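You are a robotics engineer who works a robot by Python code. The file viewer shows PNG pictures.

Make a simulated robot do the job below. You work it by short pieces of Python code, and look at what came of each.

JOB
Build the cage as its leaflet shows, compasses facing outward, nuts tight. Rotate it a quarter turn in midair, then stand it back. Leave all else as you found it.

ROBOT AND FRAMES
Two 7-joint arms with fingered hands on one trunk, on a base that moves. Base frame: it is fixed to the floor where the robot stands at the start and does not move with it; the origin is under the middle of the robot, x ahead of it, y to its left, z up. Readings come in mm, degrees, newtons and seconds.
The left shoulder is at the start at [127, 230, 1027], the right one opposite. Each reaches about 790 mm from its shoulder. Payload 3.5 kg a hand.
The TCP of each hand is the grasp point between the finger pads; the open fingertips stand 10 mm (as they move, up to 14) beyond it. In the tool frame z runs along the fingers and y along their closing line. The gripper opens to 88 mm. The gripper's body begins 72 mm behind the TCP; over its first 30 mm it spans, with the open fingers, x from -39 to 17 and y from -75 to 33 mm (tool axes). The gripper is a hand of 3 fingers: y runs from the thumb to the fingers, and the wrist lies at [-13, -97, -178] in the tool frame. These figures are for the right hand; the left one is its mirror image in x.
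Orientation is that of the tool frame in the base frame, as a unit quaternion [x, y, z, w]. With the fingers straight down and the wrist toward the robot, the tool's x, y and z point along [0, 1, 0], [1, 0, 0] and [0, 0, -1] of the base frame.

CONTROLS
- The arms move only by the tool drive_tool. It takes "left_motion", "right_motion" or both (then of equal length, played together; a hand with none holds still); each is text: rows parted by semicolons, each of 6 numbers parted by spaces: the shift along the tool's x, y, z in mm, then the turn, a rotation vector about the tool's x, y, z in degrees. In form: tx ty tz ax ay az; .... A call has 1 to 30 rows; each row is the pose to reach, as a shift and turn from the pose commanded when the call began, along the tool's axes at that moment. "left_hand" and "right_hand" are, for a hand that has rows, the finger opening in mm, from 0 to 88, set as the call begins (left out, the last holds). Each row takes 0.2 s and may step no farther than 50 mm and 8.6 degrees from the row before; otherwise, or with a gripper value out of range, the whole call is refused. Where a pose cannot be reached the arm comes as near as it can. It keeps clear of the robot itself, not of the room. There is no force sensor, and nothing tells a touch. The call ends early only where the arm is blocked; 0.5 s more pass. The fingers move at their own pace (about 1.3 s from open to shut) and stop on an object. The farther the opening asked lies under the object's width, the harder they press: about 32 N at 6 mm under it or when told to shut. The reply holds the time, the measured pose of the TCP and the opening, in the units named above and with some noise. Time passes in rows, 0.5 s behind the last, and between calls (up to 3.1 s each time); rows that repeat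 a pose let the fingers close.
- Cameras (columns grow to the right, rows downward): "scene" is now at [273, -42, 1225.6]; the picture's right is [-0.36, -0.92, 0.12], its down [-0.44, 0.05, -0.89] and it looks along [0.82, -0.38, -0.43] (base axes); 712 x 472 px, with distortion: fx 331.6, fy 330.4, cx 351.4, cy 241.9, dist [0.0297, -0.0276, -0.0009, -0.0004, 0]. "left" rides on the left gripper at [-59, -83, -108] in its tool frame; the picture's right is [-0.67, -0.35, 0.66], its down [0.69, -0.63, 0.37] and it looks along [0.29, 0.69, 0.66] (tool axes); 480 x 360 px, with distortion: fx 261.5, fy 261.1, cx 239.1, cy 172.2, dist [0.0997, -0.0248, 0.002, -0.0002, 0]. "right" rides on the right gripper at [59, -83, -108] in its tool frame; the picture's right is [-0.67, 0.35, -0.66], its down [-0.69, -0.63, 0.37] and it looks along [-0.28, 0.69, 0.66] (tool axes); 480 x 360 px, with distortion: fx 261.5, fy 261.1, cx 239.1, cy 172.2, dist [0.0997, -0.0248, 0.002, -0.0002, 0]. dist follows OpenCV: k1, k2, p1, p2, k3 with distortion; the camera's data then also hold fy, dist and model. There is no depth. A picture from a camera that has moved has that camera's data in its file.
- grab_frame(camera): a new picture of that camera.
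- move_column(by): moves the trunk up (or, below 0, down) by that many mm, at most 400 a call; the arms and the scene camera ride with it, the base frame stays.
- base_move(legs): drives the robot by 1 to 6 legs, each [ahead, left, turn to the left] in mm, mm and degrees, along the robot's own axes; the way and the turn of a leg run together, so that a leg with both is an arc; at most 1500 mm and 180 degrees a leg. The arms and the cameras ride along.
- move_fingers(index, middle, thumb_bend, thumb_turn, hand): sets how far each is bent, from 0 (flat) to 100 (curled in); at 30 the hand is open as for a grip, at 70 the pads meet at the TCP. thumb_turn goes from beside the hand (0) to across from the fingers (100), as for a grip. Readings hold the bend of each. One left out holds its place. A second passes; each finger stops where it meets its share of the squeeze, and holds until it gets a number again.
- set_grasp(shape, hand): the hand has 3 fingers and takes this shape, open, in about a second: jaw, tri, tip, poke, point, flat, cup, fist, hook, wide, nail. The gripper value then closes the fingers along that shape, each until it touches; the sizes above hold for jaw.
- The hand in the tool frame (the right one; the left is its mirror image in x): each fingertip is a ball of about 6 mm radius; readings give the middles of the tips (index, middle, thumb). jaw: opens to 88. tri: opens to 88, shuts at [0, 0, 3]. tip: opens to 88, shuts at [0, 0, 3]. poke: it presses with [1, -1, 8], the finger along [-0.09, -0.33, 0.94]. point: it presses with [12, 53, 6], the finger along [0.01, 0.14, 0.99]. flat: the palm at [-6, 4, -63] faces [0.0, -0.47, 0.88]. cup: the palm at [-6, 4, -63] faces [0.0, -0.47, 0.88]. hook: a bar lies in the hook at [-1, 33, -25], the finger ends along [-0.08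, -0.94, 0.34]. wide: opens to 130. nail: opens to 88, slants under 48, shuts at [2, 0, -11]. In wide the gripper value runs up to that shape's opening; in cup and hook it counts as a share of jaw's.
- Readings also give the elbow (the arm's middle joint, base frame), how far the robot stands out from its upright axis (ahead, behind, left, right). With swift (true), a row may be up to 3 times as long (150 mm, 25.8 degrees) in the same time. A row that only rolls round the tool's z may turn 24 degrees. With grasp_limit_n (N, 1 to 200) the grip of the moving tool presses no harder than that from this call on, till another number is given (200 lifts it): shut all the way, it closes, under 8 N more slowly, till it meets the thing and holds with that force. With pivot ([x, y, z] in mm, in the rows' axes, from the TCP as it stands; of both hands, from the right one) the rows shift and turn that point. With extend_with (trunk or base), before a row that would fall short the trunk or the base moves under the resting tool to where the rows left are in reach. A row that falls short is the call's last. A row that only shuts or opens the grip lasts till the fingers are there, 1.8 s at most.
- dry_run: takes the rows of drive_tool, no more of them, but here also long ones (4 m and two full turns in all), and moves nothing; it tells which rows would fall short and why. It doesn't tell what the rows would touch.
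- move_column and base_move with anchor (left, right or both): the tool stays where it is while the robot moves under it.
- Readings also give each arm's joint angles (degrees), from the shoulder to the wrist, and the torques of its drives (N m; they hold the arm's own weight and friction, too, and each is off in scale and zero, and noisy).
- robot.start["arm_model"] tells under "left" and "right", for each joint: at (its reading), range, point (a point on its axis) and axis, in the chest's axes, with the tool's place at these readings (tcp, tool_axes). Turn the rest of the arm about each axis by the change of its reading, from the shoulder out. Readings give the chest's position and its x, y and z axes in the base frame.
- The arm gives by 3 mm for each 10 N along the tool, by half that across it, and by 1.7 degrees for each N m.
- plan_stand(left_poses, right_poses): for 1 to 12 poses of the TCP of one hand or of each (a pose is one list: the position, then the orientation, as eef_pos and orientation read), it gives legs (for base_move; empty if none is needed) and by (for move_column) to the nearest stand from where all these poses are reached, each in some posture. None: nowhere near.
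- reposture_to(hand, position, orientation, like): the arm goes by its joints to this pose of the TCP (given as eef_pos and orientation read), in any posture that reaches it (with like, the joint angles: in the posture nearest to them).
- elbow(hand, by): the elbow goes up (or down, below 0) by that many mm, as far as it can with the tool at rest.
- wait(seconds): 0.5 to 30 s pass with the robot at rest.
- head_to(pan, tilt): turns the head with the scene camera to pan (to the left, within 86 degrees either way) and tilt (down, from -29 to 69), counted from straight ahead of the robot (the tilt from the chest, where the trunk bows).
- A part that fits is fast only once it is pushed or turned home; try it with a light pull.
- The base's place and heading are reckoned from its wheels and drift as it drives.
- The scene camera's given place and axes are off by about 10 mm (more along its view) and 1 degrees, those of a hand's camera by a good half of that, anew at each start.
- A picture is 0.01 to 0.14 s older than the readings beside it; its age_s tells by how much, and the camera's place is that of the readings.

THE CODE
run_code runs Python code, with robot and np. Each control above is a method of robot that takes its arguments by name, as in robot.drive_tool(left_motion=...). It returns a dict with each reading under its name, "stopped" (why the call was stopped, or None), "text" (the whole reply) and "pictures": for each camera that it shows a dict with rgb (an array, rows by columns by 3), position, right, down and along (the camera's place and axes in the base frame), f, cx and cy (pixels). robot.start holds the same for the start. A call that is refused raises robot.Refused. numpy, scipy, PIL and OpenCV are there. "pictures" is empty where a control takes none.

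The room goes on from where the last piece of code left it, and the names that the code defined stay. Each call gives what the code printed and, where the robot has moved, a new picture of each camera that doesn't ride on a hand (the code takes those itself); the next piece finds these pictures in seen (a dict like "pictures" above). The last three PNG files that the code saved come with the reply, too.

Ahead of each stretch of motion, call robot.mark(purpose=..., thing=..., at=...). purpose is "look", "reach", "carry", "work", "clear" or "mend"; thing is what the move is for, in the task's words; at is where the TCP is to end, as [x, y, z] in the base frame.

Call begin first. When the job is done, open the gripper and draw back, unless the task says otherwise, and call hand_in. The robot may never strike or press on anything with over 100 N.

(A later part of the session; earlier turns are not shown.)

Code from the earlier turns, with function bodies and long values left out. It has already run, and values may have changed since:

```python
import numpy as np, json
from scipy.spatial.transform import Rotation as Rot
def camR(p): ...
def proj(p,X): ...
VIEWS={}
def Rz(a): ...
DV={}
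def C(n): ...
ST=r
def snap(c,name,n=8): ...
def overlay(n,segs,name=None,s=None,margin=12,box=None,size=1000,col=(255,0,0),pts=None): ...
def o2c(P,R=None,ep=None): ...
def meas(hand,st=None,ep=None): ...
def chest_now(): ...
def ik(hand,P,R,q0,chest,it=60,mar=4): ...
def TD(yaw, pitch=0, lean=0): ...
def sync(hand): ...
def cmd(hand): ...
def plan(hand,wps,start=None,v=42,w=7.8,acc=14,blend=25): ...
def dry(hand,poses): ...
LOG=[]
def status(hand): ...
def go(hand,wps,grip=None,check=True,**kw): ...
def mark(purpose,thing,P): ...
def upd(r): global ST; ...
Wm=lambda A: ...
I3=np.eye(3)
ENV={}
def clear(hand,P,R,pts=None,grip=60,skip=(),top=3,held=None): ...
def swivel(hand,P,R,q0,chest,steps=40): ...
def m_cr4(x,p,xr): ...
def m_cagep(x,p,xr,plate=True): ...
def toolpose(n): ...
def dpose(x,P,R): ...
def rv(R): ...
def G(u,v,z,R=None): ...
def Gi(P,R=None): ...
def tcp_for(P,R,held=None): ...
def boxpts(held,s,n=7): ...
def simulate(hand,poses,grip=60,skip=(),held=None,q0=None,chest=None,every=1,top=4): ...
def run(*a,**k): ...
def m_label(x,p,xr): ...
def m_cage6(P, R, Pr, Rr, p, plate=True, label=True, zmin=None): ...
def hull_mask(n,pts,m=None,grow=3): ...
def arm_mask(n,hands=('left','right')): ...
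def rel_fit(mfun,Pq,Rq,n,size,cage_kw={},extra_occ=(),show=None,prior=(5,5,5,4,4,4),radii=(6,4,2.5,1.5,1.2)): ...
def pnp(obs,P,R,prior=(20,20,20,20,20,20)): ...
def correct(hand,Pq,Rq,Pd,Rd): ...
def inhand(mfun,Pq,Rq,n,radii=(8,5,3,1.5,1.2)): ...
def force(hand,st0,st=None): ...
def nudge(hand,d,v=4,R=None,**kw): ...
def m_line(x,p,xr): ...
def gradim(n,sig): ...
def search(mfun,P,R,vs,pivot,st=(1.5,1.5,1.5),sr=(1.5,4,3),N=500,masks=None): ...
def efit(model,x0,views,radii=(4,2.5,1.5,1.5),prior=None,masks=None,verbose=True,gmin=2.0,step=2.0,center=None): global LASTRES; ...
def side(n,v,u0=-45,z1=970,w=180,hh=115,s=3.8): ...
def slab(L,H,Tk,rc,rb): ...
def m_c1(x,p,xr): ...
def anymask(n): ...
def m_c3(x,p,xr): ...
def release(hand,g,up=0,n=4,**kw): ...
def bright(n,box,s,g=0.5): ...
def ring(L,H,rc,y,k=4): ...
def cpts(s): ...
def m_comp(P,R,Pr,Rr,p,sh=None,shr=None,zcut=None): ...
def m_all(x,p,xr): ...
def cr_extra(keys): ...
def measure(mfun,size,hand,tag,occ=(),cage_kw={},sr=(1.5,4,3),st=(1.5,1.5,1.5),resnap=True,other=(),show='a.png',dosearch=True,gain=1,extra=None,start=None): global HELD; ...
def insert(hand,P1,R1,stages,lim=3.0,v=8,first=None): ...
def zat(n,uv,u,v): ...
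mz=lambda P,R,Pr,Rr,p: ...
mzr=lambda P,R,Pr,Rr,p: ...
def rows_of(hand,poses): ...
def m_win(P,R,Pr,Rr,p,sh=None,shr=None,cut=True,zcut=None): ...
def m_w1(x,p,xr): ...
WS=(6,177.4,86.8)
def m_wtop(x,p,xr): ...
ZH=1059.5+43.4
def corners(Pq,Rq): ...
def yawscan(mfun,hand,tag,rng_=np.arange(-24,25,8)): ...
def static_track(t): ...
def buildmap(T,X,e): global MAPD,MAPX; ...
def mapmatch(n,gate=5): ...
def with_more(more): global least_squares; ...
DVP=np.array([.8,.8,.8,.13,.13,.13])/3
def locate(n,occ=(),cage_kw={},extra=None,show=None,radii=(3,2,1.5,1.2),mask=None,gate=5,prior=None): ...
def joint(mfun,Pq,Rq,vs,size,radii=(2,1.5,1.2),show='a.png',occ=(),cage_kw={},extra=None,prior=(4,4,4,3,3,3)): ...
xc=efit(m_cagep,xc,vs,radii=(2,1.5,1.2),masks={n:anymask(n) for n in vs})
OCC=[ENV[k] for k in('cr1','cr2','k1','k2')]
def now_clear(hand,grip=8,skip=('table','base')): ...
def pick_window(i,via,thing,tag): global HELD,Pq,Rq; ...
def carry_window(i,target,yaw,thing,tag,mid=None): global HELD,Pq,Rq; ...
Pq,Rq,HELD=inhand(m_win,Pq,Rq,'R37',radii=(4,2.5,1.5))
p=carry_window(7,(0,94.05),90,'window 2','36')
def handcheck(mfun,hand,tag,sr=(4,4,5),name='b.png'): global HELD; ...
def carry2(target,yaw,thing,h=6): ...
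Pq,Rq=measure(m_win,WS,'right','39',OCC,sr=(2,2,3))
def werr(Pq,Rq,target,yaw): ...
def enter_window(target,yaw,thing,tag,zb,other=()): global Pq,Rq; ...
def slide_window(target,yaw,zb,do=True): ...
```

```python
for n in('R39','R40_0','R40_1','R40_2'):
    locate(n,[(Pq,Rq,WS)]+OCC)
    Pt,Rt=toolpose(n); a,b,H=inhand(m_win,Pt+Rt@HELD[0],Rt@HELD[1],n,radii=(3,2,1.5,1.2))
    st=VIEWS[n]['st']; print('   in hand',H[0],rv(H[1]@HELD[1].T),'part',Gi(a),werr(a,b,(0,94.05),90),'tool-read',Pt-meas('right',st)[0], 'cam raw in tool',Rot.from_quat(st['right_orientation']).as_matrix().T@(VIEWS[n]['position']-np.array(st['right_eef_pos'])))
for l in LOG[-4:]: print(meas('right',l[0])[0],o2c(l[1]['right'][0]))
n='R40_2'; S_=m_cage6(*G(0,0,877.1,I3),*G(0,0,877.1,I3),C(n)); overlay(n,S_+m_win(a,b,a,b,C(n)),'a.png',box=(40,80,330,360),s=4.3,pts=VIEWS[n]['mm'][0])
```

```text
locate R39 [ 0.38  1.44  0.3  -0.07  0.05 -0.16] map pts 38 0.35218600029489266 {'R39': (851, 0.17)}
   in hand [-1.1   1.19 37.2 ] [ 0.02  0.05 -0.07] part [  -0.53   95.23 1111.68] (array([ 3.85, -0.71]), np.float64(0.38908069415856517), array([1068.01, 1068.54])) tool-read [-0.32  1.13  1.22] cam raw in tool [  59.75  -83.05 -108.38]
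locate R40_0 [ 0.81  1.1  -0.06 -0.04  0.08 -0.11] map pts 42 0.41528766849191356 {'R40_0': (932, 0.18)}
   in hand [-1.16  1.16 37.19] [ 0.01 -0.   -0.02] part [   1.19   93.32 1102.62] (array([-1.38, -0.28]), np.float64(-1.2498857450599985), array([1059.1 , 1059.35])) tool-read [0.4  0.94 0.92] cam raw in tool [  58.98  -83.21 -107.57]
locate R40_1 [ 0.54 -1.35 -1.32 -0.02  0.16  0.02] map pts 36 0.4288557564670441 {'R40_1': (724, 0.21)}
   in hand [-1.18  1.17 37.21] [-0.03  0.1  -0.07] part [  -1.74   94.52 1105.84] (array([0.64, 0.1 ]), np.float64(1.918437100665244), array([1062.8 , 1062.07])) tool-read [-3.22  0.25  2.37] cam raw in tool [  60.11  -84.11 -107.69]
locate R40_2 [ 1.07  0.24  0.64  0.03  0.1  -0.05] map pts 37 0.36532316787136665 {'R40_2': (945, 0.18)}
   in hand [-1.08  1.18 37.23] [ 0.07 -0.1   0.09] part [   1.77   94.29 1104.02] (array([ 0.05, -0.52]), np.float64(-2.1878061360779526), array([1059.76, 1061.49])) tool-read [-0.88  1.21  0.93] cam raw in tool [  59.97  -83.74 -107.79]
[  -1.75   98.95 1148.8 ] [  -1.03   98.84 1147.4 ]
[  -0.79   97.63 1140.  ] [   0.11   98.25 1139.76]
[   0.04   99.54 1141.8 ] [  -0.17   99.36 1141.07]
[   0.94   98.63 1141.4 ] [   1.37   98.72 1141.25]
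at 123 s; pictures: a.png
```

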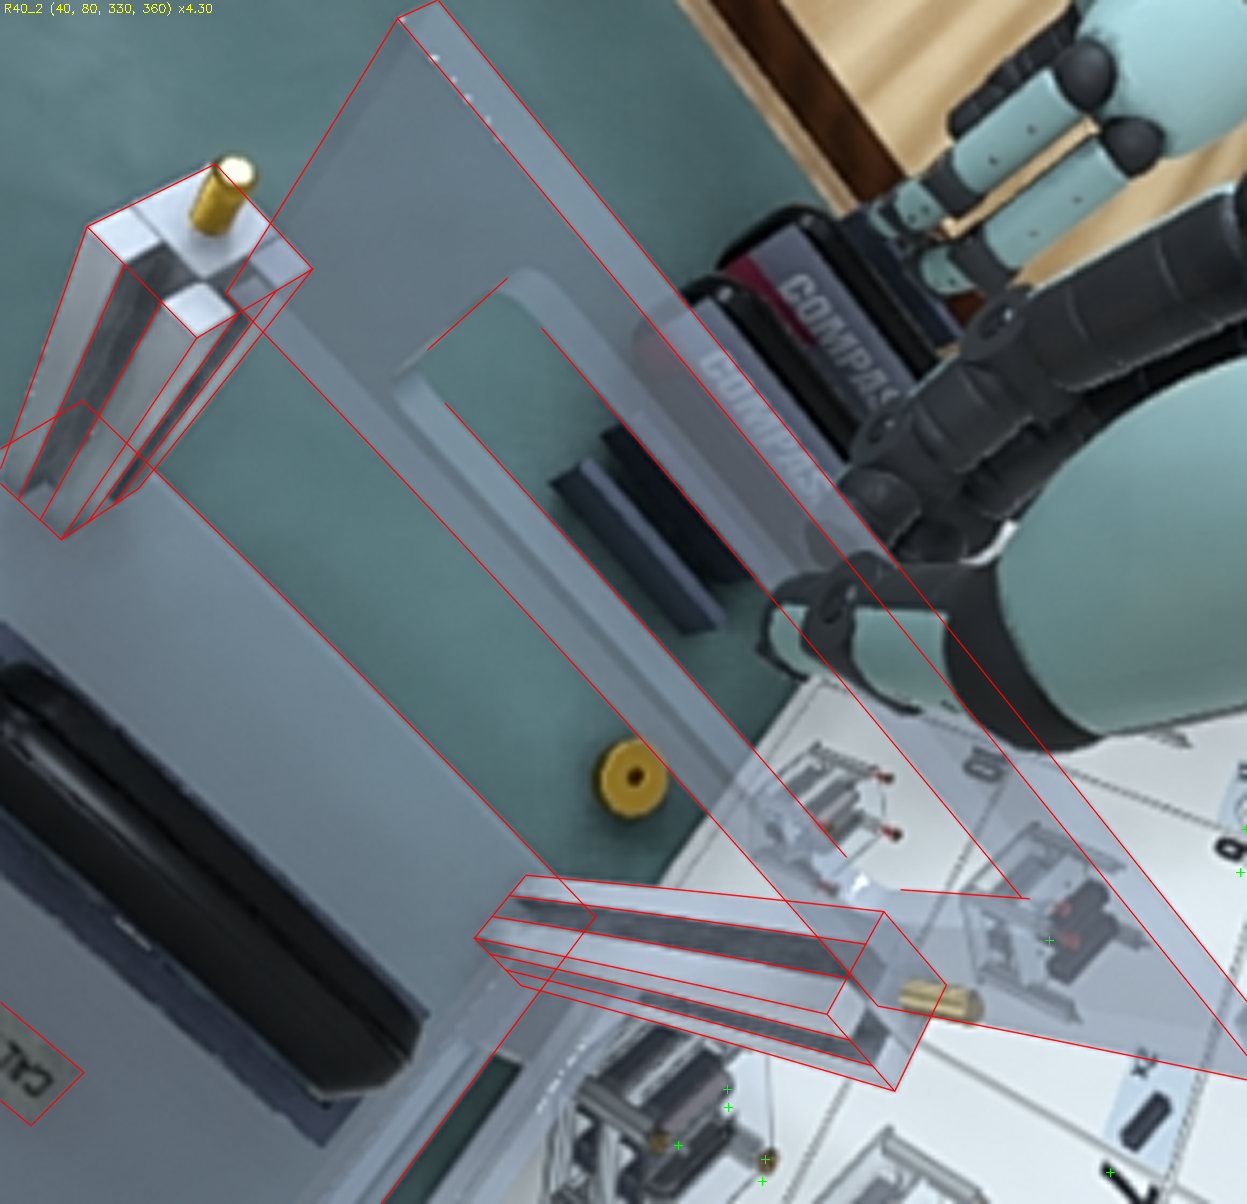

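```python
def locate(n,occ=(),cage_kw={},extra=None,show=None,radii=(3,2,1.5,1.2),mask=None,gate=5,prior=None):
    DV[n]=np.zeros(6); m=arm_mask(n) if mask is None else mask
    for o in occ: m=hull_mask(n,Wm(boxpts((o[0],o[1]),o[2])),m)
    p0=C(n); Pc,Rc=p0['position'],camR(p0); MX,MU=mapmatch(n,gate); VIEWS[n]['mm']=(MX,MU)
    S=np.array(m_cage6(*G(0,0,877.1,I3),*G(0,0,877.1,I3),p0,**cage_kw)+(extra(p0) if extra else []))
    tf=lambda A,x:((A-(Pc+Rc@x[:3]))@(Rc@Rot.from_rotvec(np.radians(x[3:])).as_matrix()))@Rc.T+Pc
    starts=[np.zeros(6)]+([np.r_[a,b,0,0,0,0] for a,b in((1.5,0),(-1.5,0),(0,1.5),(0,-1.5),(1.5,1.5),(-1.5,-1.5))] if VIEWS[n]['cam']!='scene' else [])
    with_more((lambda x:(proj(p0,tf(MX,x))-MU).ravel()) if len(MX) else None); best=None
    try:
        for s0 in starts:
            x=efit(lambda x,p,xr:tf(S,x),s0,[n],radii=radii,prior=DVP if prior is None else prior,masks={n:m},verbose=False,center=np.zeros(6))
            cnt,med=LASTRES.get(n,(0,1)); sc=cnt/(1+med*2)
            if best is None or sc>best[0]*1.01: best=(sc,x,LASTRES)
    finally: with_more(None)
    DV[n]=best[1]; print('locate',n,best[1],'map pts',len(MX),best[2])
    if show: overlay(n,S,show)
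locate('R40_1',[(Pq,Rq,WS)]+OCC)
Pq,Rq=measure(m_win,WS,'right','40_2',OCC,resnap=False,dosearch=False); print(werr(Pq,Rq,(0,94.05),90))
def enter(target,yaw,thing,tag,zb):
    global Pq,Rq
    P1,R1=correct('right',Pq,Rq,*G(target[0],target[1],ZH+1.5,Rz(yaw)))
    mark('work',thing,P1-[0,0,1061-zb])
    go('right',[(P1,R1,3,0),(P1-[0,0,6.5],R1,3)],w=1.0,v=5.4,check=False)
    Pq,Rq=measure(m_win,WS,'right',f'{tag}_in',OCC,sr=(2,2,1.5),st=(.7,.7,1))
    a,l,z=werr(Pq,Rq,target,yaw); print('  across',a,'along %.2f'%l,'height',z-1059.5); return z.max()<1057
print(enter((0,94.05),90,'window 2','41',877.1))
slide_window((0,94.05),90,877.1,do=False)
```

```text
locate R40_1 [ 1.44  0.11  0.52 -0.    0.17 -0.14] map pts 36 {'R40_1': (946, 0.17)}
part in cage [   1.47   94.18 1104.37] [-0.84  0.01 89.84] | res {'R40_2': 0.09, 'S40_2': 0.22, 'R40_2#': 0.18, 'S40_2#': 0.17} map [37, 293] | dv [[1.1, 0.2, 0.6, 0.0, 0.1, -0.1], [-0.5, -0.0, 0.1, -0.0, 0.0, -0.0]]
in hand [-0.77  1.04 36.96] turned [-0.02 -0.09  0.07]
(array([-0.04, -0.52]), np.float64(-1.8661904883212515), array([1060.15, 1061.79]))
t=124.0 right at [   0.87   97.23 1134.6 ] meas-cmd [ 0.64 -1.03 -0.2 ] [-0.25  0.14  0.06] grip 0.2 q [ 115.   16.  -41.   38.  137. -121.   -2.] elbow [-181. -140. 1196.]
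search [-0.04  0.3  -0.21  0.34 -0.08 -0.28] 0.775
part in cage [  -1.78   92.55 1098.39] [ 0.26 -0.22 89.8 ] | res {'R41_in': 0.09, 'S41_in': 0.31, 'R41_in#': 0.18, 'S41_in#': 0.17} map [35, 282] | dv [[1.5, 0.0, -0.0, -0.0, 0.1, -0.0], [-0.4, -0.0, 0.0, -0.0, 0.0, -0.0]]
in hand [ 0.94  0.77 36.15] turned [-0.35 -0.09  0.38]
  across [-0.95 -1.58] along 1.79 height [-4.47 -4.54]
True
sim 11 rows, ik err 0.0 q [  92.   16.  -44.   57.  118. -103.  -10.] elbow [-166. -176. 1068.] [(-26, 'elb', 'studFR', 10), (-18, 'elb', 'postFR', 10), (28, 'thumb1', 'k2', 9), (41, 'thumb1', 'cr2', 10)]
at 124 s; pictures: scene, a.png
```

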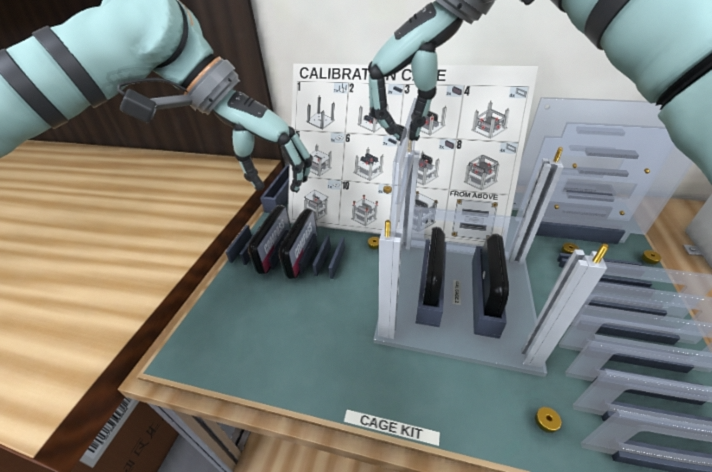

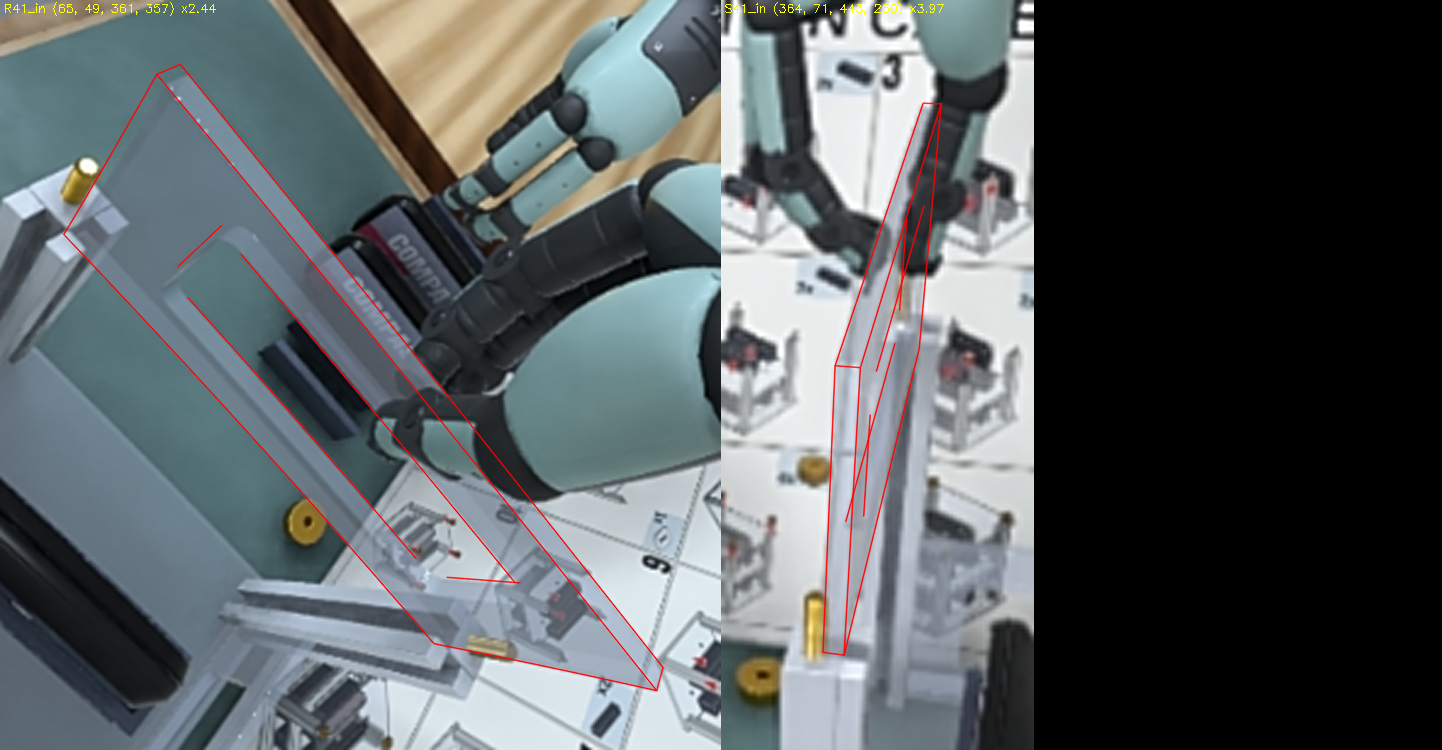

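```python
Pt,Rt=toolpose('R41_in'); Hs=(np.array([-1.1,1.18,37.2]),HELD[1]); Pq,Rq,HELD=inhand(m_win,Pt+Rt@Hs[0],Rt@Hs[1],'R41_in',radii=(1.5,1.2)); print(HELD[0],werr(Pq,Rq,(0,94.05),90))
P0,R0=cmd('right'); ch=chest_now(); D=Gi(Pq)[2]-920.5
for q,pts in swivel('right',P0,R0,ST['right_joint angles'],ch)[::2]:
    if pts[3][2]<1190: continue
    qq=q.copy(); w=99
    for d in np.linspace(0,D+1,10):
        qq,e1,e2,pp=ik('right',P0-[0,0,d],R0,qq,ch,it=10,mar=2); c=clear('right',P0-[0,0,d],R0,pp,8,('table','base'),1)[0]
    print(np.round(q),np.round(pts[3]),'-> bottom',np.round(qq),np.round(pp[3]),c)
for q,pts in swivel('right',P0-[0,0,D],R0,qq,ch)[::2]: print('   ',np.round(q),np.round(pts[3]),clear('right',P0-[0,0,D],R0,pts,8,('table','base'),2))
```

```text
[-1.07  1.28 37.22] (array([-0.85, -0.76]), np.float64(0.08877247173798253), array([1054.42, 1053.34]))
[ 116.   15.  -38.   35.  135. -122.   -3.] [-182. -132. 1193.] -> bottom [  91.   16.  -42.   59.  117. -105.   -9.] [-167. -177. 1062.] (-25, 'elb', 'studFR')
[ 117.   16.  -44.   35.  139. -119.   -5.] [-183. -136. 1199.] -> bottom [  93.   18.  -48.   59.  120. -100.  -11.] [-165. -183. 1074.] (-18, 'elb', 'studFR')
[ 130.  -13.   95.   36.   15. -147.  -18.] [-234.  -31. 1204.] -> bottom [ 135.  -21.  145.   57.  -49. -105.  -69.] [-260.    7. 1180.] (26, 'thumb1', 'k2')
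[ 132.  -13.   99.   36.   10. -145.  -20.] [-236.  -31. 1208.] -> bottom [ 135.  -21.  145.   57.  -49. -105.  -69.] [-260.    7. 1180.] (26, 'thumb1', 'k2')
[ 133.  -13.  104.   36.    4. -143.  -23.] [-238.  -30. 1212.] -> bottom [ 135.  -21.  145.   57.  -49. -105.  -69.] [-260.    7. 1180.] (26, 'thumb1', 'k2')
[ 121.   19.  -61.   36.  152. -111.  -11.] [-187. -143. 1216.] -> bottom [100.  23. -65.  59. 132. -87. -18.] [-162. -195. 1114.] (8, 'elb', 'studFR')
[ 122.   20.  -67.   36.  156. -109.  -13.] [-189. -144. 1223.] -> bottom [103.  25. -71.  59. 136. -83. -20.] [-162. -196. 1127.] (17, 'elb', 'studFR')
[ 138.  -11.  122.   36.  -19. -134.  -32.] [-244.  -32. 1229.] -> bottom [ 135.  -21.  145.   57.  -49. -105.  -69.] [-260.    7. 1180.] (26, 'thumb1', 'k2')
[ 139.  -10.  126.   35.  -24. -132.  -34.] [-246.  -33. 1233.] -> bottom [ 135.  -21.  145.   57.  -49. -105.  -69.] [-260.    7. 1180.] (26, 'thumb1', 'k2')
[ 141.   -9.  135.   35.  -36. -128.  -37.] [-248.  -37. 1242.] -> bottom [ 135.  -21.  145.   57.  -49. -105.  -69.] [-260.    7. 1180.] (26, 'thumb1', 'k2')
[ 143.   -6.  145.   35.  -47. -123.  -40.] [-249.  -41. 1251.] -> bottom [ 135.  -21.  145.   57.  -49. -105.  -69.] [-260.    7. 1180.] (26, 'thumb1', 'k2')
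    [ 138.  -19.  143.   58.  -57. -101.  -72.] [-261.    2. 1196.] [(26, 'thumb1', 'k2'), (42, 'thumb1', 'cr2')]
at 124 s; pictures: none, as the robot has not moved
```

```python
z=Gi(Pq)[2]; P1,R1=correct('right',Pq,Rq,*G(0,94.05,z,Rz(90))); D=z-920.5
go('right',[(P1-[0,0,10],R1,10),(P1-[0,0,95],R1,22)],check=False,blend=6); print(now_clear('right'))
r=upd(robot.elbow(hand='right',by=60)); print([l for l in r['text'].split('\n') if l.split(':')[0] not in robot.start]); c0=cmd('right')[0]; sync('right'); status('right'); print(c0)
p=plan('right',[(P1-[0,0,D-8],R1,22),(P1-[0,0,D+1.5],R1,5)],blend=6); simulate('right',p,8,skip=('table','base','wB'))
```

```text
t=126.2 right at [  -1.55   98.02 1039.5 ] meas-cmd [-1.39 -1.16 -0.29] [-0.05  0.03  0.11] grip 0.2 q [ 101.   19.  -44.   56.  128. -109.   -4.] elbow [-165. -178. 1127.]
[(27, 'elb', 'studFR'), (45, 'elb', 'postFR'), (62, 'idx0', 'postFL')]
[]
right cmd [  -0.86   98.62 1040.02] meas-cmd [-0.92 -0.58 -0.32] [-0.04  0.01  0.13]
t=127.2 right at [  -1.84   98.15 1039.7 ] meas-cmd [-0.98 -0.47 -0.32] [-0.04  0.02  0.13] grip 0.2 q [113.  26. -73.  56. 147. -90. -17.] elbow [-174. -194. 1184.]
[  -0.17   99.18 1039.79]
sim 7 rows, ik err 0.0 q [104.  25. -75.  59. 138. -80. -23.] elbow [-165. -195. 1138.] [(23, 'elb', 'studFR', 6), (27, 'thumb1', 'k2', 6), (40, 'elb', 'postFR', 6), (41, 'thumb1', 'cr2', 6)]
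at 127 s; pictures: scene
```

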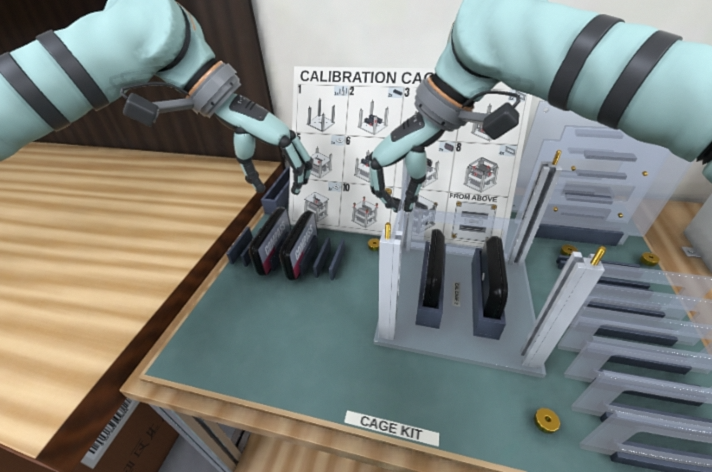

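```python
run(right=p); print(now_clear('right'))
snap('right','R42');snap('scene','S42'); locate('R42',OCC); Pt,Rt=toolpose('R42'); a,b=Pt+Rt@HELD[0],Rt@HELD[1]; print(werr(a,b,(0,94.05),90))
overlay('R42',m_win(a,b,a,b,C('R42')),'a.png',box=(0,0,480,360),s=2.2)
def cagecheck(n,occ=None,**kw):
    """does the cage still stand where the map says?"""
    DV[n]=np.zeros(6); MX,MU=mapmatch(n); p0=C(n); Pc,Rc=p0['position'],camR(p0)
    tf=lambda A,x:((A-(Pc+Rc@x[:3]))@(Rc@Rot.from_rotvec(np.radians(x[3:])).as_matrix()))@Rc.T+Pc
    from scipy.optimize import least_squares as ls
    DV[n]=ls(lambda x:np.r_[(proj(p0,tf(MX,x))-MU).ravel(),np.repeat(x/DVP*.05,100)],np.zeros(6),loss='cauchy',f_scale=.4).x
    m=arm_mask(n)
    for o in (OCC if occ is None else occ): m=hull_mask(n,Wm(boxpts((o[0],o[1]),o[2])),m)
    x=efit(m_cagep,xc,[n],radii=(4,2.5,1.5,1.2),masks={n:m},prior=[20,20,10,.05],verbose=False); print('cage moved by',x-xc,LASTRES); return x
cagecheck('S42')
```

```text
t=128.9 right at [ -1.31  99.2  958.5 ] meas-cmd [-1.14  0.02  1.98] [-0.05  0.03  0.11] grip 0.2 q [104.  25. -74.  60. 137. -81. -21.] elbow [-165. -199. 1138.]
[(25, 'elb', 'studFR'), (27, 'thumb1', 'k2'), (42, 'elb', 'postFR')]
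locate R42 [ 1.94  0.81  0.31 -0.02  0.   -0.07] map pts 7 {'R42': (1578, 0.31)}
(array([1.25, 1.3 ]), np.float64(-0.8766211080365878), array([877.37, 877.29]))
cage moved by [ 0.12 -0.06  0.05 -0.03] {'S42': (1012, 0.17)}
at 129 s; pictures: scene, a.png
```

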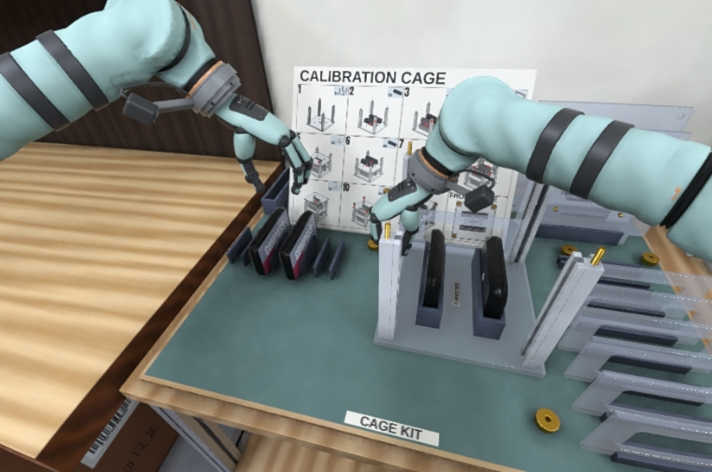

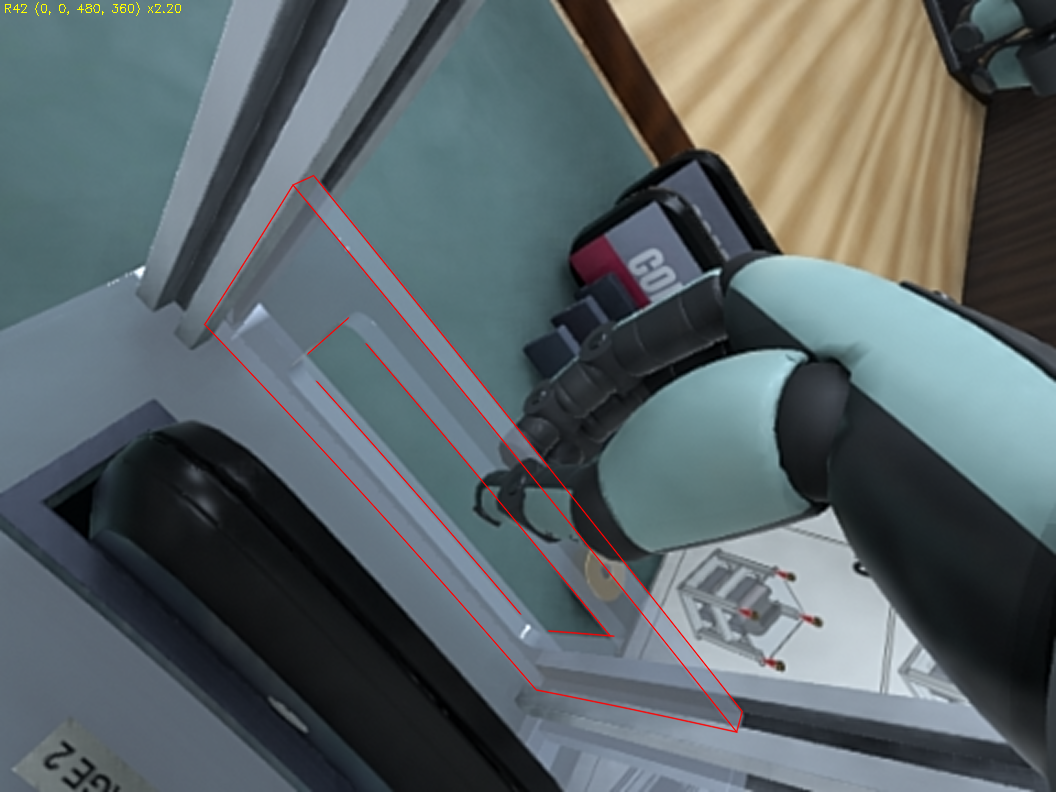

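```python
ENV['wL']=(G(0,94.05,920.5),Rz(xc[2]+90),np.array(WS)); HW=HELD
mark('clear','window 2',cmd('right')[0]+[0,0,70])
release('right',24,up=1.5,n=3)
P0,R0=cmd('right')
pick_window(6,[(P0+[0,0,70],R0),([10,20,1045],TD(65)),([15,-170,1035],TD(5))],'window 3','43')
def grip_window():
    upd(robot.move_fingers(index=77,middle=72.5,thumb_bend=75,hand='right')); print(ST['right_fingertips'],ST['right_bend'])
assert abs(HELD[0][1]+1.5)<2.5 and abs(HELD[0][2]-37)<2.5
grip_window()
def lift_window(i,thing,tag):
    global Pq,Rq
    ENV.pop(f'win{i}',None); P0,R0=cmd('right'); mark('carry',thing,P0+[0,0,45])
    run(right=[(P0+[0,0,d],R0) for d in(8,22,45)],quiet=True); print(ST['right_fingertips'],ST['right_bend'])
    Pq,Rq=handcheck(m_win,'right',tag)
lift_window(6,'window 3','44')
```

```text
t=129.9 right at [  0.42  98.49 957.1 ] meas-cmd [ 0.58 -0.69 -0.92] [-0.05  0.03  0.11] grip 20.8 q [104.  25. -74.  60. 137. -82. -21.] elbow [-165. -199. 1138.]
sim 21 rows, ik err 0.0 q [ 111.   76. -102.  106.   86.  -59.   82.] elbow [-273. -420. 1209.] [(6, 'thumb1', 'wL', 0), (12, 'thumb1', 'win5', 20), (22, 'thumb1', 'k2', 0), (25, 'idx1', 'wL', 1)]
dry right 21 every row is in reach
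t=135.2 right at [  27.48 -222.75  949.3 ] meas-cmd [ 0.37 -0.4   0.4 ] [-0.08  0.09  0.25] grip 24.3 q [109.  76. -99. 107.  86. -62.  82.] elbow [-278. -427. 1203.]
search [ 0.18  0.04  0.49 -0.08 -0.17 -0.16] 0.753
window in tool [-0.88 -2.87 37.74] [ 0.21 -0.18  0.07]
[[5.6, 6.0, 1.0], [-10.2, 6.0, 3.1], [1.6, -7.4, 2.2]] [71.0, 70.0, 70.0, 100.0]
[[5.1, 5.6, 0.2], [-11.5, 1.2, 0.6], [1.6, -8.6, 2.2]] [71.0, 72.0, 70.0, 100.0]
search [  0.88   0.02  -0.38  -4.5   -9.16 -12.94] 0.816
in hand [-3.97  3.17 36.97] turned [-9.8  -4.55 12.87] {'R44': (533, 0.12)}
at 137 s; pictures: scene, b.png
```

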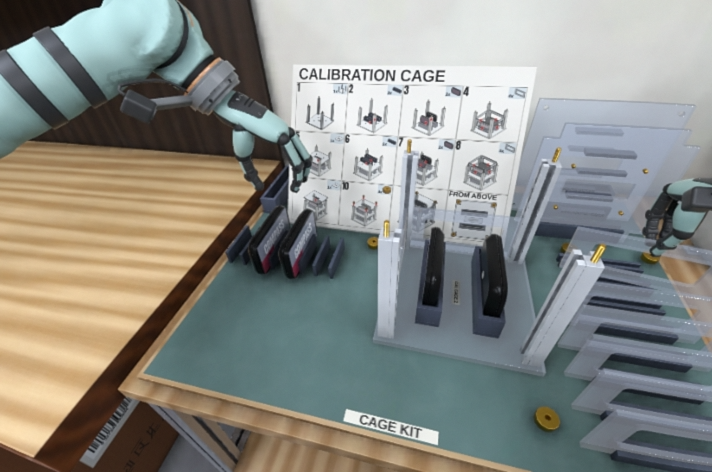

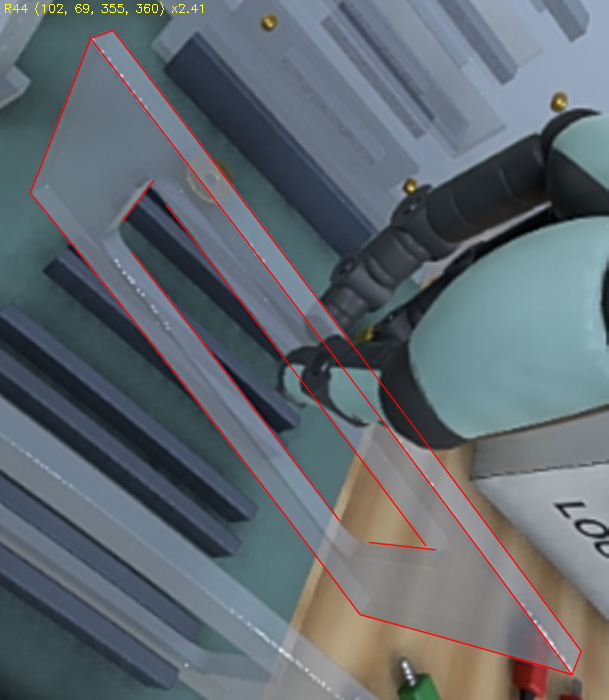

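```python
def trial(target,yaw,zb):
    Ph,Rh=tcp_for(*G(target[0],target[1],ZH+6,Rz(yaw))); P0,R0=cmd('right')
    p=plan('right',[([P0[0],P0[1],1190],None),([Ph[0],Ph[1]-5,1185],Rh),(Ph,Rh,15)],blend=25,w=7)
    p2=[(Ph-[0,0,d],Rh) for d in np.linspace(10,1065.5-zb,7)]
    q=simulate('right',p,8,skip=('table','base'),held=boxpts(HELD,WS),top=5); simulate('right',p2,8,skip=('table','base'),q0=q); return dry('right',p+p2)
trial((0,-94.05),90,877.1); trial((-94.05,0),0,877.1)
```

```text
sim 24 rows, ik err 37.1 q [ 108.   39.  -44.   49.  162. -142.    2.] elbow [-177. -266. 1186.] [(6, 'held', 'studBR', 22), (6, 'held', 'studFR', 22), (7, 'held', 'postBR', 23), (7, 'held', 'postFR', 23), (23, 'held', 'win5', 0)]
sim 7 rows, ik err 17.0 q [  81.   36.  -36.   69.  139. -129.   -7.] elbow [-180. -295. 1048.] [(12, 'mid0', 'k1', 6), (29, 'mid1', 'k1', 5), (31, 'neck', 'postBR', 6), (31, 'thumb1', 'win5', 6)]
dry right 30 right hand would fall short: row 19, 20, 21, 22, 23, 24 (row 19: joint 5 at its end (1 is at the shoulder); short by 9.0 mm and 7.0 degrees; another posture of the arm reaches the last pose; with extend_with the robot looks for a place from which the rows are in reach)
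sim 16 rows, ik err 0.0 q [140.  55. -92. 100. 134. -84.  88.] elbow [-263. -305. 1320.] [(5, 'held', 'studFR', 14), (6, 'held', 'studFL', 15), (7, 'held', 'postFL', 15), (7, 'held', 'postFR', 15), (23, 'held', 'win5', 0)]
sim 7 rows, ik err 0.0 q [ 124.   51. -100.  116.   99.  -65.  103.] elbow [-211. -304. 1248.] [(15, 'idx0', 'k2', 6), (18, 'mid0', 'k1', 6), (29, 'idx1', 'k2', 5), (29, 'mid1', 'k1', 5)]
dry right 23 every row is in reach
at 137 s; pictures: scene
```

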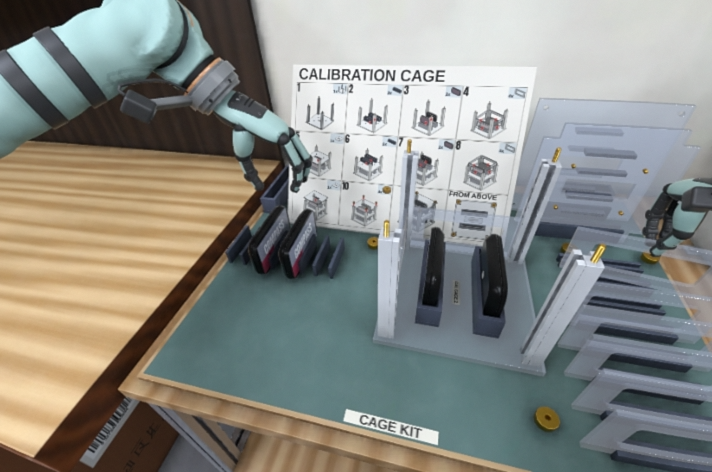

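```python
TG=(-94.05,0)
carry2(TG,0,'window 3')
Pq,Rq=measure(m_win,WS,'right','45',OCC,sr=(2,2,3)); print(werr(Pq,Rq,TG,0))
```

```text
sim 15 rows, ik err 0.0 q [140.  55. -92. 100. 134. -84.  88.] elbow [-263. -305. 1320.] [(4, 'held', 'studFR', 13), (6, 'held', 'studFL', 14), (7, 'held', 'postFL', 14), (7, 'held', 'postFR', 14), (23, 'held', 'win5', 0), (48, 'held', 'postBR', 0)]
dry right 15 every row is in reach
t=141.4 right at [ -91.44    5.18 1147.8 ] meas-cmd [-0.63  2.03  0.47] [-0.17  0.02 -0.34] grip 0.0 q [140.  55. -92. 101. 134. -85.  89.] elbow [-262. -306. 1323.]
[[5.1, 5.6, 0.2], [-10.3, 1.0, 0.4], [3.3, -8.3, 2.9]] [72.0, 72.0, 70.0, 100.0]
search [-0.   -0.29 -0.32 -1.83 -0.94 -3.95] 0.691
part in cage [ -93.03    1.08 1109.89] [-2.65 -1.   -4.77] | res {'R45': 0.18, 'S45': 0.2, 'R45#': 0.18, 'S45#': 0.17} map [150, 273] | dv [[0.1, -0.4, 1.0, -0.0, -0.0, -0.1], [-0.4, 0.0, 0.1, 0.0, 0.0, -0.0]]
in hand [-4.74  3.48 36.85] turned [-0.96 -2.05  4.81]
(array([ 9.12, -5.73]), np.float64(-0.9627594225774487), array([1062.5 , 1070.59]))
at 141 s; pictures: scene, a.png
```

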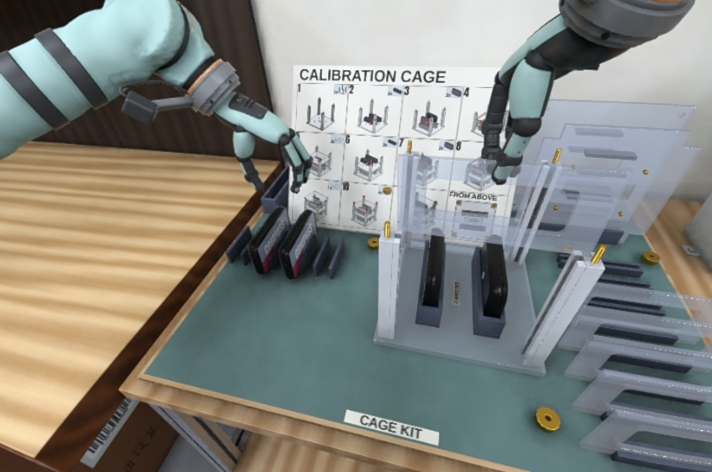

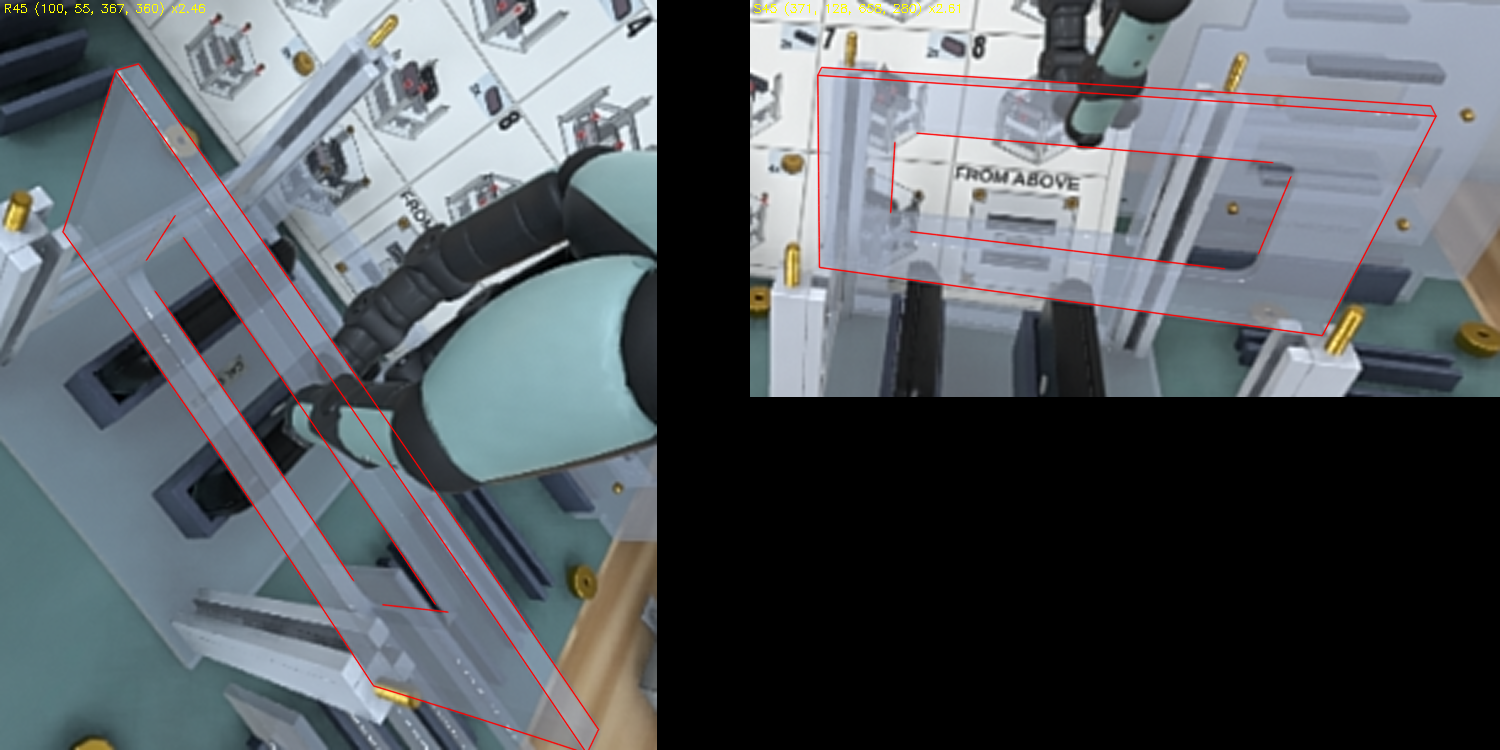

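```python
def align(target,yaw,tag,h=2.0):
    global Pq,Rq
    P1,R1=correct('right',Pq,Rq,*G(target[0],target[1],ZH+h,Rz(yaw)))
    go('right',[(P1,R1)],w=1.5,v=8,check=False); print(ST['right_fingertips'],ST['right_bend'])
    Pq,Rq=measure(m_win,WS,'right',tag,OCC,sr=(1.5,1.5,2),st=(.7,.7,.7))
    a,l,z=werr(Pq,Rq,target,yaw); print('  across',a,'along %.2f'%l,'height',z-1059.5); return np.abs(a).max()<1.6 and abs(l)<2
align(TG,0,'46',2.5)
```

```text
t=142.6 right at [ -91.13    0.21 1143.4 ] meas-cmd [ 0.01 -0.38  0.64] [-0.19 -0.11  0.1 ] grip 0.0 q [137.  58. -89. 102. 134. -82.  82.] elbow [-262. -321. 1310.]
[[5.1, 5.6, 0.2], [-10.3, 1.0, 0.4], [3.3, -8.3, 2.9]] [72.0, 73.0, 70.0, 100.0]
search [-0.26 -0.35  0.62  0.28 -0.36  0.1 ] 0.73
part in cage [ -94.08   -0.88 1106.19] [-0.14 -0.32  0.32] | res {'R46': 0.17, 'S46': 0.23, 'R46#': 0.17, 'S46#': 0.17} map [158, 288] | dv [[0.3, -0.5, -0.2, 0.0, -0.1, -0.1], [-0.4, 0.2, 0.2, 0.0, 0.0, -0.0]]
in hand [-4.85  3.34 36.65] turned [-0.06 -0.04  0.04]
  across [-0.28  0.71] along -0.98 height [3.08 3.5 ]
at 143 s; pictures: scene, a.png
```

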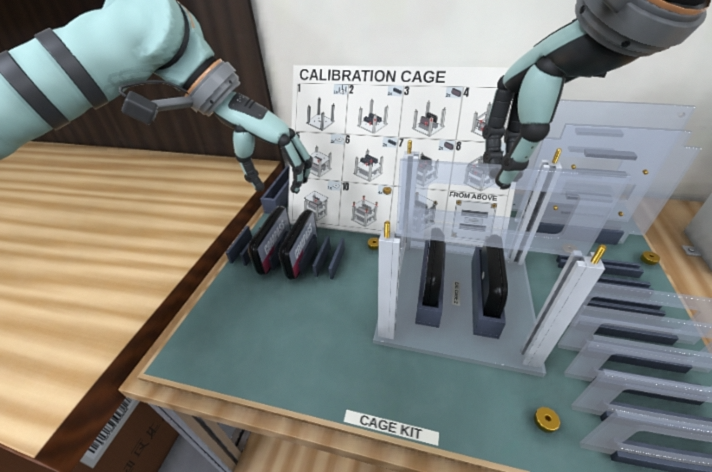

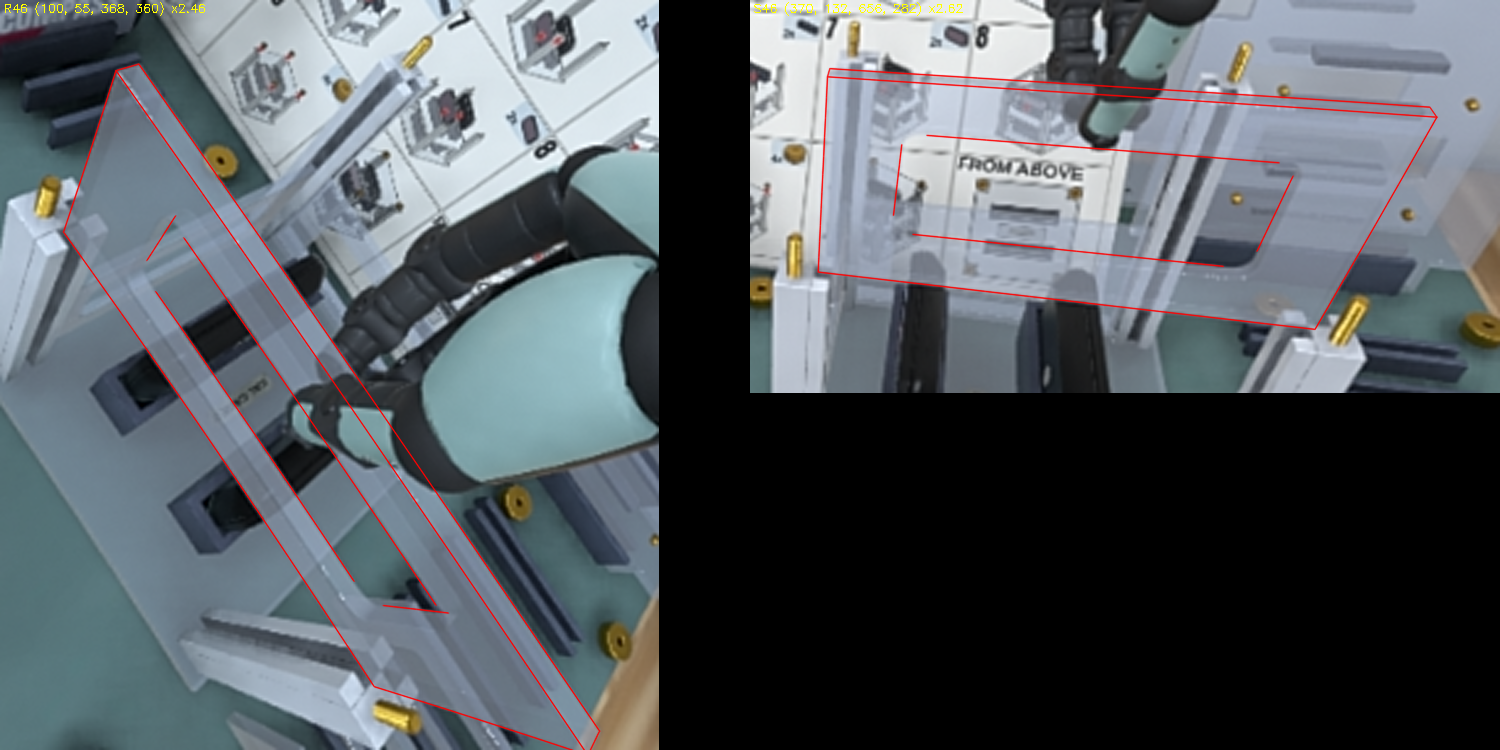

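```python
import inspect
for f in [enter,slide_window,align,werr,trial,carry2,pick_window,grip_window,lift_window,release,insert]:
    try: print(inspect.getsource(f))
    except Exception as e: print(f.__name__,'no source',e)
status()
```

```text
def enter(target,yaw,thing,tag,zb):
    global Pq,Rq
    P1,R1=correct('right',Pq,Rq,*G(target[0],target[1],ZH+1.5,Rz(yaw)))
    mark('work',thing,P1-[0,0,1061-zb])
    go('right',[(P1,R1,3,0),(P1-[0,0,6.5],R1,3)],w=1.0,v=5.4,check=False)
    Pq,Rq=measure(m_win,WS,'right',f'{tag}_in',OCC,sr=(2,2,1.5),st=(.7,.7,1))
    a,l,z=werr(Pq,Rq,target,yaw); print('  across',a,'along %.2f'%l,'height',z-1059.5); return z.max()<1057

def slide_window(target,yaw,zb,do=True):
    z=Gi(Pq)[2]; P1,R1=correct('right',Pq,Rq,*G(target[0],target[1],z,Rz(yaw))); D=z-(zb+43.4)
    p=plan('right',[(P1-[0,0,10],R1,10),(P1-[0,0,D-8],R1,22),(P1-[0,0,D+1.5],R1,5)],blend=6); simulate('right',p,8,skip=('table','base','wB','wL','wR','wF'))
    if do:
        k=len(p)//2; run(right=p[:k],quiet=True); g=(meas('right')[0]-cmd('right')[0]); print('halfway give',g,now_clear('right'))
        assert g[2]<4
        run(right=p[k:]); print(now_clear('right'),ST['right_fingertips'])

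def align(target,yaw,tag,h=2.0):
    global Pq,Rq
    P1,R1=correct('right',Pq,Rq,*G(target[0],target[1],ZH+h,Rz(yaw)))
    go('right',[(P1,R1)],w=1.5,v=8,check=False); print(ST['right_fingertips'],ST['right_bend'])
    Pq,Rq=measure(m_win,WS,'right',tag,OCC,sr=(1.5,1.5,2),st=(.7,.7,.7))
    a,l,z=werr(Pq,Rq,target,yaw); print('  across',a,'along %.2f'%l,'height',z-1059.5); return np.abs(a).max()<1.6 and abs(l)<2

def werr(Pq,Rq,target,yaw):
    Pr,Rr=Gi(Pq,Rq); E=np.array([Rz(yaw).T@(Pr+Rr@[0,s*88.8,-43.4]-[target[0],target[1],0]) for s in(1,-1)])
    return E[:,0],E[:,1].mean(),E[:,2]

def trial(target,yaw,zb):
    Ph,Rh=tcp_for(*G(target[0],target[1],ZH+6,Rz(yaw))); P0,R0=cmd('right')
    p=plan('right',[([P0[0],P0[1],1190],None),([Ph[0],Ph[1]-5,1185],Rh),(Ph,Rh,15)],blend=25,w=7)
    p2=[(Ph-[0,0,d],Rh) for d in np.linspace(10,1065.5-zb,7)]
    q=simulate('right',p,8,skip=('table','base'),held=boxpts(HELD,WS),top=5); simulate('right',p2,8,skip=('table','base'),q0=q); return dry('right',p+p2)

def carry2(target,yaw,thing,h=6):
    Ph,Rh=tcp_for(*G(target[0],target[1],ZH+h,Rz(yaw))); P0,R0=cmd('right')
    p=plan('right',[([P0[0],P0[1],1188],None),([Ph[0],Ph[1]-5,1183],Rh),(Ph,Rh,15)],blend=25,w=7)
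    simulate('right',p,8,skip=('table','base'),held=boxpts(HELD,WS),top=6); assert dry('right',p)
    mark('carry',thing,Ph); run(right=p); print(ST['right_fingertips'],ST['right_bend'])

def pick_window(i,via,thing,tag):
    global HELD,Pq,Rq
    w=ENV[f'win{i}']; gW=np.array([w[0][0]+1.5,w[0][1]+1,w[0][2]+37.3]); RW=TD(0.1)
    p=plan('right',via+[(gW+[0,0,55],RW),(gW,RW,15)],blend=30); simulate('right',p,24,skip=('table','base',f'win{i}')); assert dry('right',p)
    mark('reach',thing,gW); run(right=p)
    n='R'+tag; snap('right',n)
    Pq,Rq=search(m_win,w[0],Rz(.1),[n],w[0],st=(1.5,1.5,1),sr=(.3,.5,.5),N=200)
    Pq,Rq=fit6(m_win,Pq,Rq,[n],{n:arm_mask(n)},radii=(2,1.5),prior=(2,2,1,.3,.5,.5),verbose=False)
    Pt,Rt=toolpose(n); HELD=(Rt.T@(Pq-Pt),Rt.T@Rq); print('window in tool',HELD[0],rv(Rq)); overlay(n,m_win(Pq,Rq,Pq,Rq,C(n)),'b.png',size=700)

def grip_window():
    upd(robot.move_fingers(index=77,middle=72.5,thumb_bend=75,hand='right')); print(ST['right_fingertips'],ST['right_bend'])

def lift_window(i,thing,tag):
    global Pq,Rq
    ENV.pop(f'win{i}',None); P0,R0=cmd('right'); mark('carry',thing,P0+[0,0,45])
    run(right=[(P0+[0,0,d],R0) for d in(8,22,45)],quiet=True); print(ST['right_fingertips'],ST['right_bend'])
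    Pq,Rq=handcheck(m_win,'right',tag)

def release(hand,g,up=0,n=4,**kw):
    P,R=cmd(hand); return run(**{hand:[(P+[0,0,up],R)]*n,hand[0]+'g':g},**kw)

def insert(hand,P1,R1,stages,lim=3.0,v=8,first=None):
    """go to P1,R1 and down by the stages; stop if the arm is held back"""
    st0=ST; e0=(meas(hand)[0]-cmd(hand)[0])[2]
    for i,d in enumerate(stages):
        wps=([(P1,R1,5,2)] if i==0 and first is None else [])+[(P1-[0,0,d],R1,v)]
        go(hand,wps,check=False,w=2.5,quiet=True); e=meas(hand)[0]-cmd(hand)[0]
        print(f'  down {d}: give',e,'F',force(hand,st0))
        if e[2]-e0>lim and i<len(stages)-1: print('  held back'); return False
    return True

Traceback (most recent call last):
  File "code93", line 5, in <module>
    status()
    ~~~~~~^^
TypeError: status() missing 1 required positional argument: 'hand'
at 143 s; pictures: none, as the robot has not moved
```

```python
TG=(-94.05,0)
print(enter(TG,0,'window 3','47',877.1)); status('right')
```

```text
t=143.7 right at [ -89.81    1.97 1135.  ] meas-cmd [1.1  0.6  0.55] [ 0.14  0.21 -0.08] grip 0.0 q [136.  58. -89. 103. 133. -81.  83.] elbow [-259. -322. 1308.]
search [-0.16 -0.98  0.49  0.56 -0.38  0.25] 0.699
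part in cage [ -93.47    0.37 1097.96] [ 0.14  0.35 -0.32] | res {'R47_in': 0.18, 'S47_in': 0.22, 'R47_in#': 0.17, 'S47_in#': 0.16} map [163, 279] | dv [[1.3, 0.2, -0.6, 0.0, -0.0, -0.1], [-0.4, 0.2, 0.2, 0.0, 0.0, -0.0]]
in hand [-4.81  3.28 36.62] turned [-0.03 -0.03  0.09]
  across [ 0.81 -0.17] along 0.47 height [-4.72 -5.16]
True
t=143.7 right at [ -89.81    1.97 1135.  ] meas-cmd [1.1  0.6  0.55] [ 0.14  0.21 -0.08] grip 0.0 q [136.  58. -89. 103. 133. -81.  83.] elbow [-259. -322. 1308.]
at 144 s; pictures: scene, a.png
```

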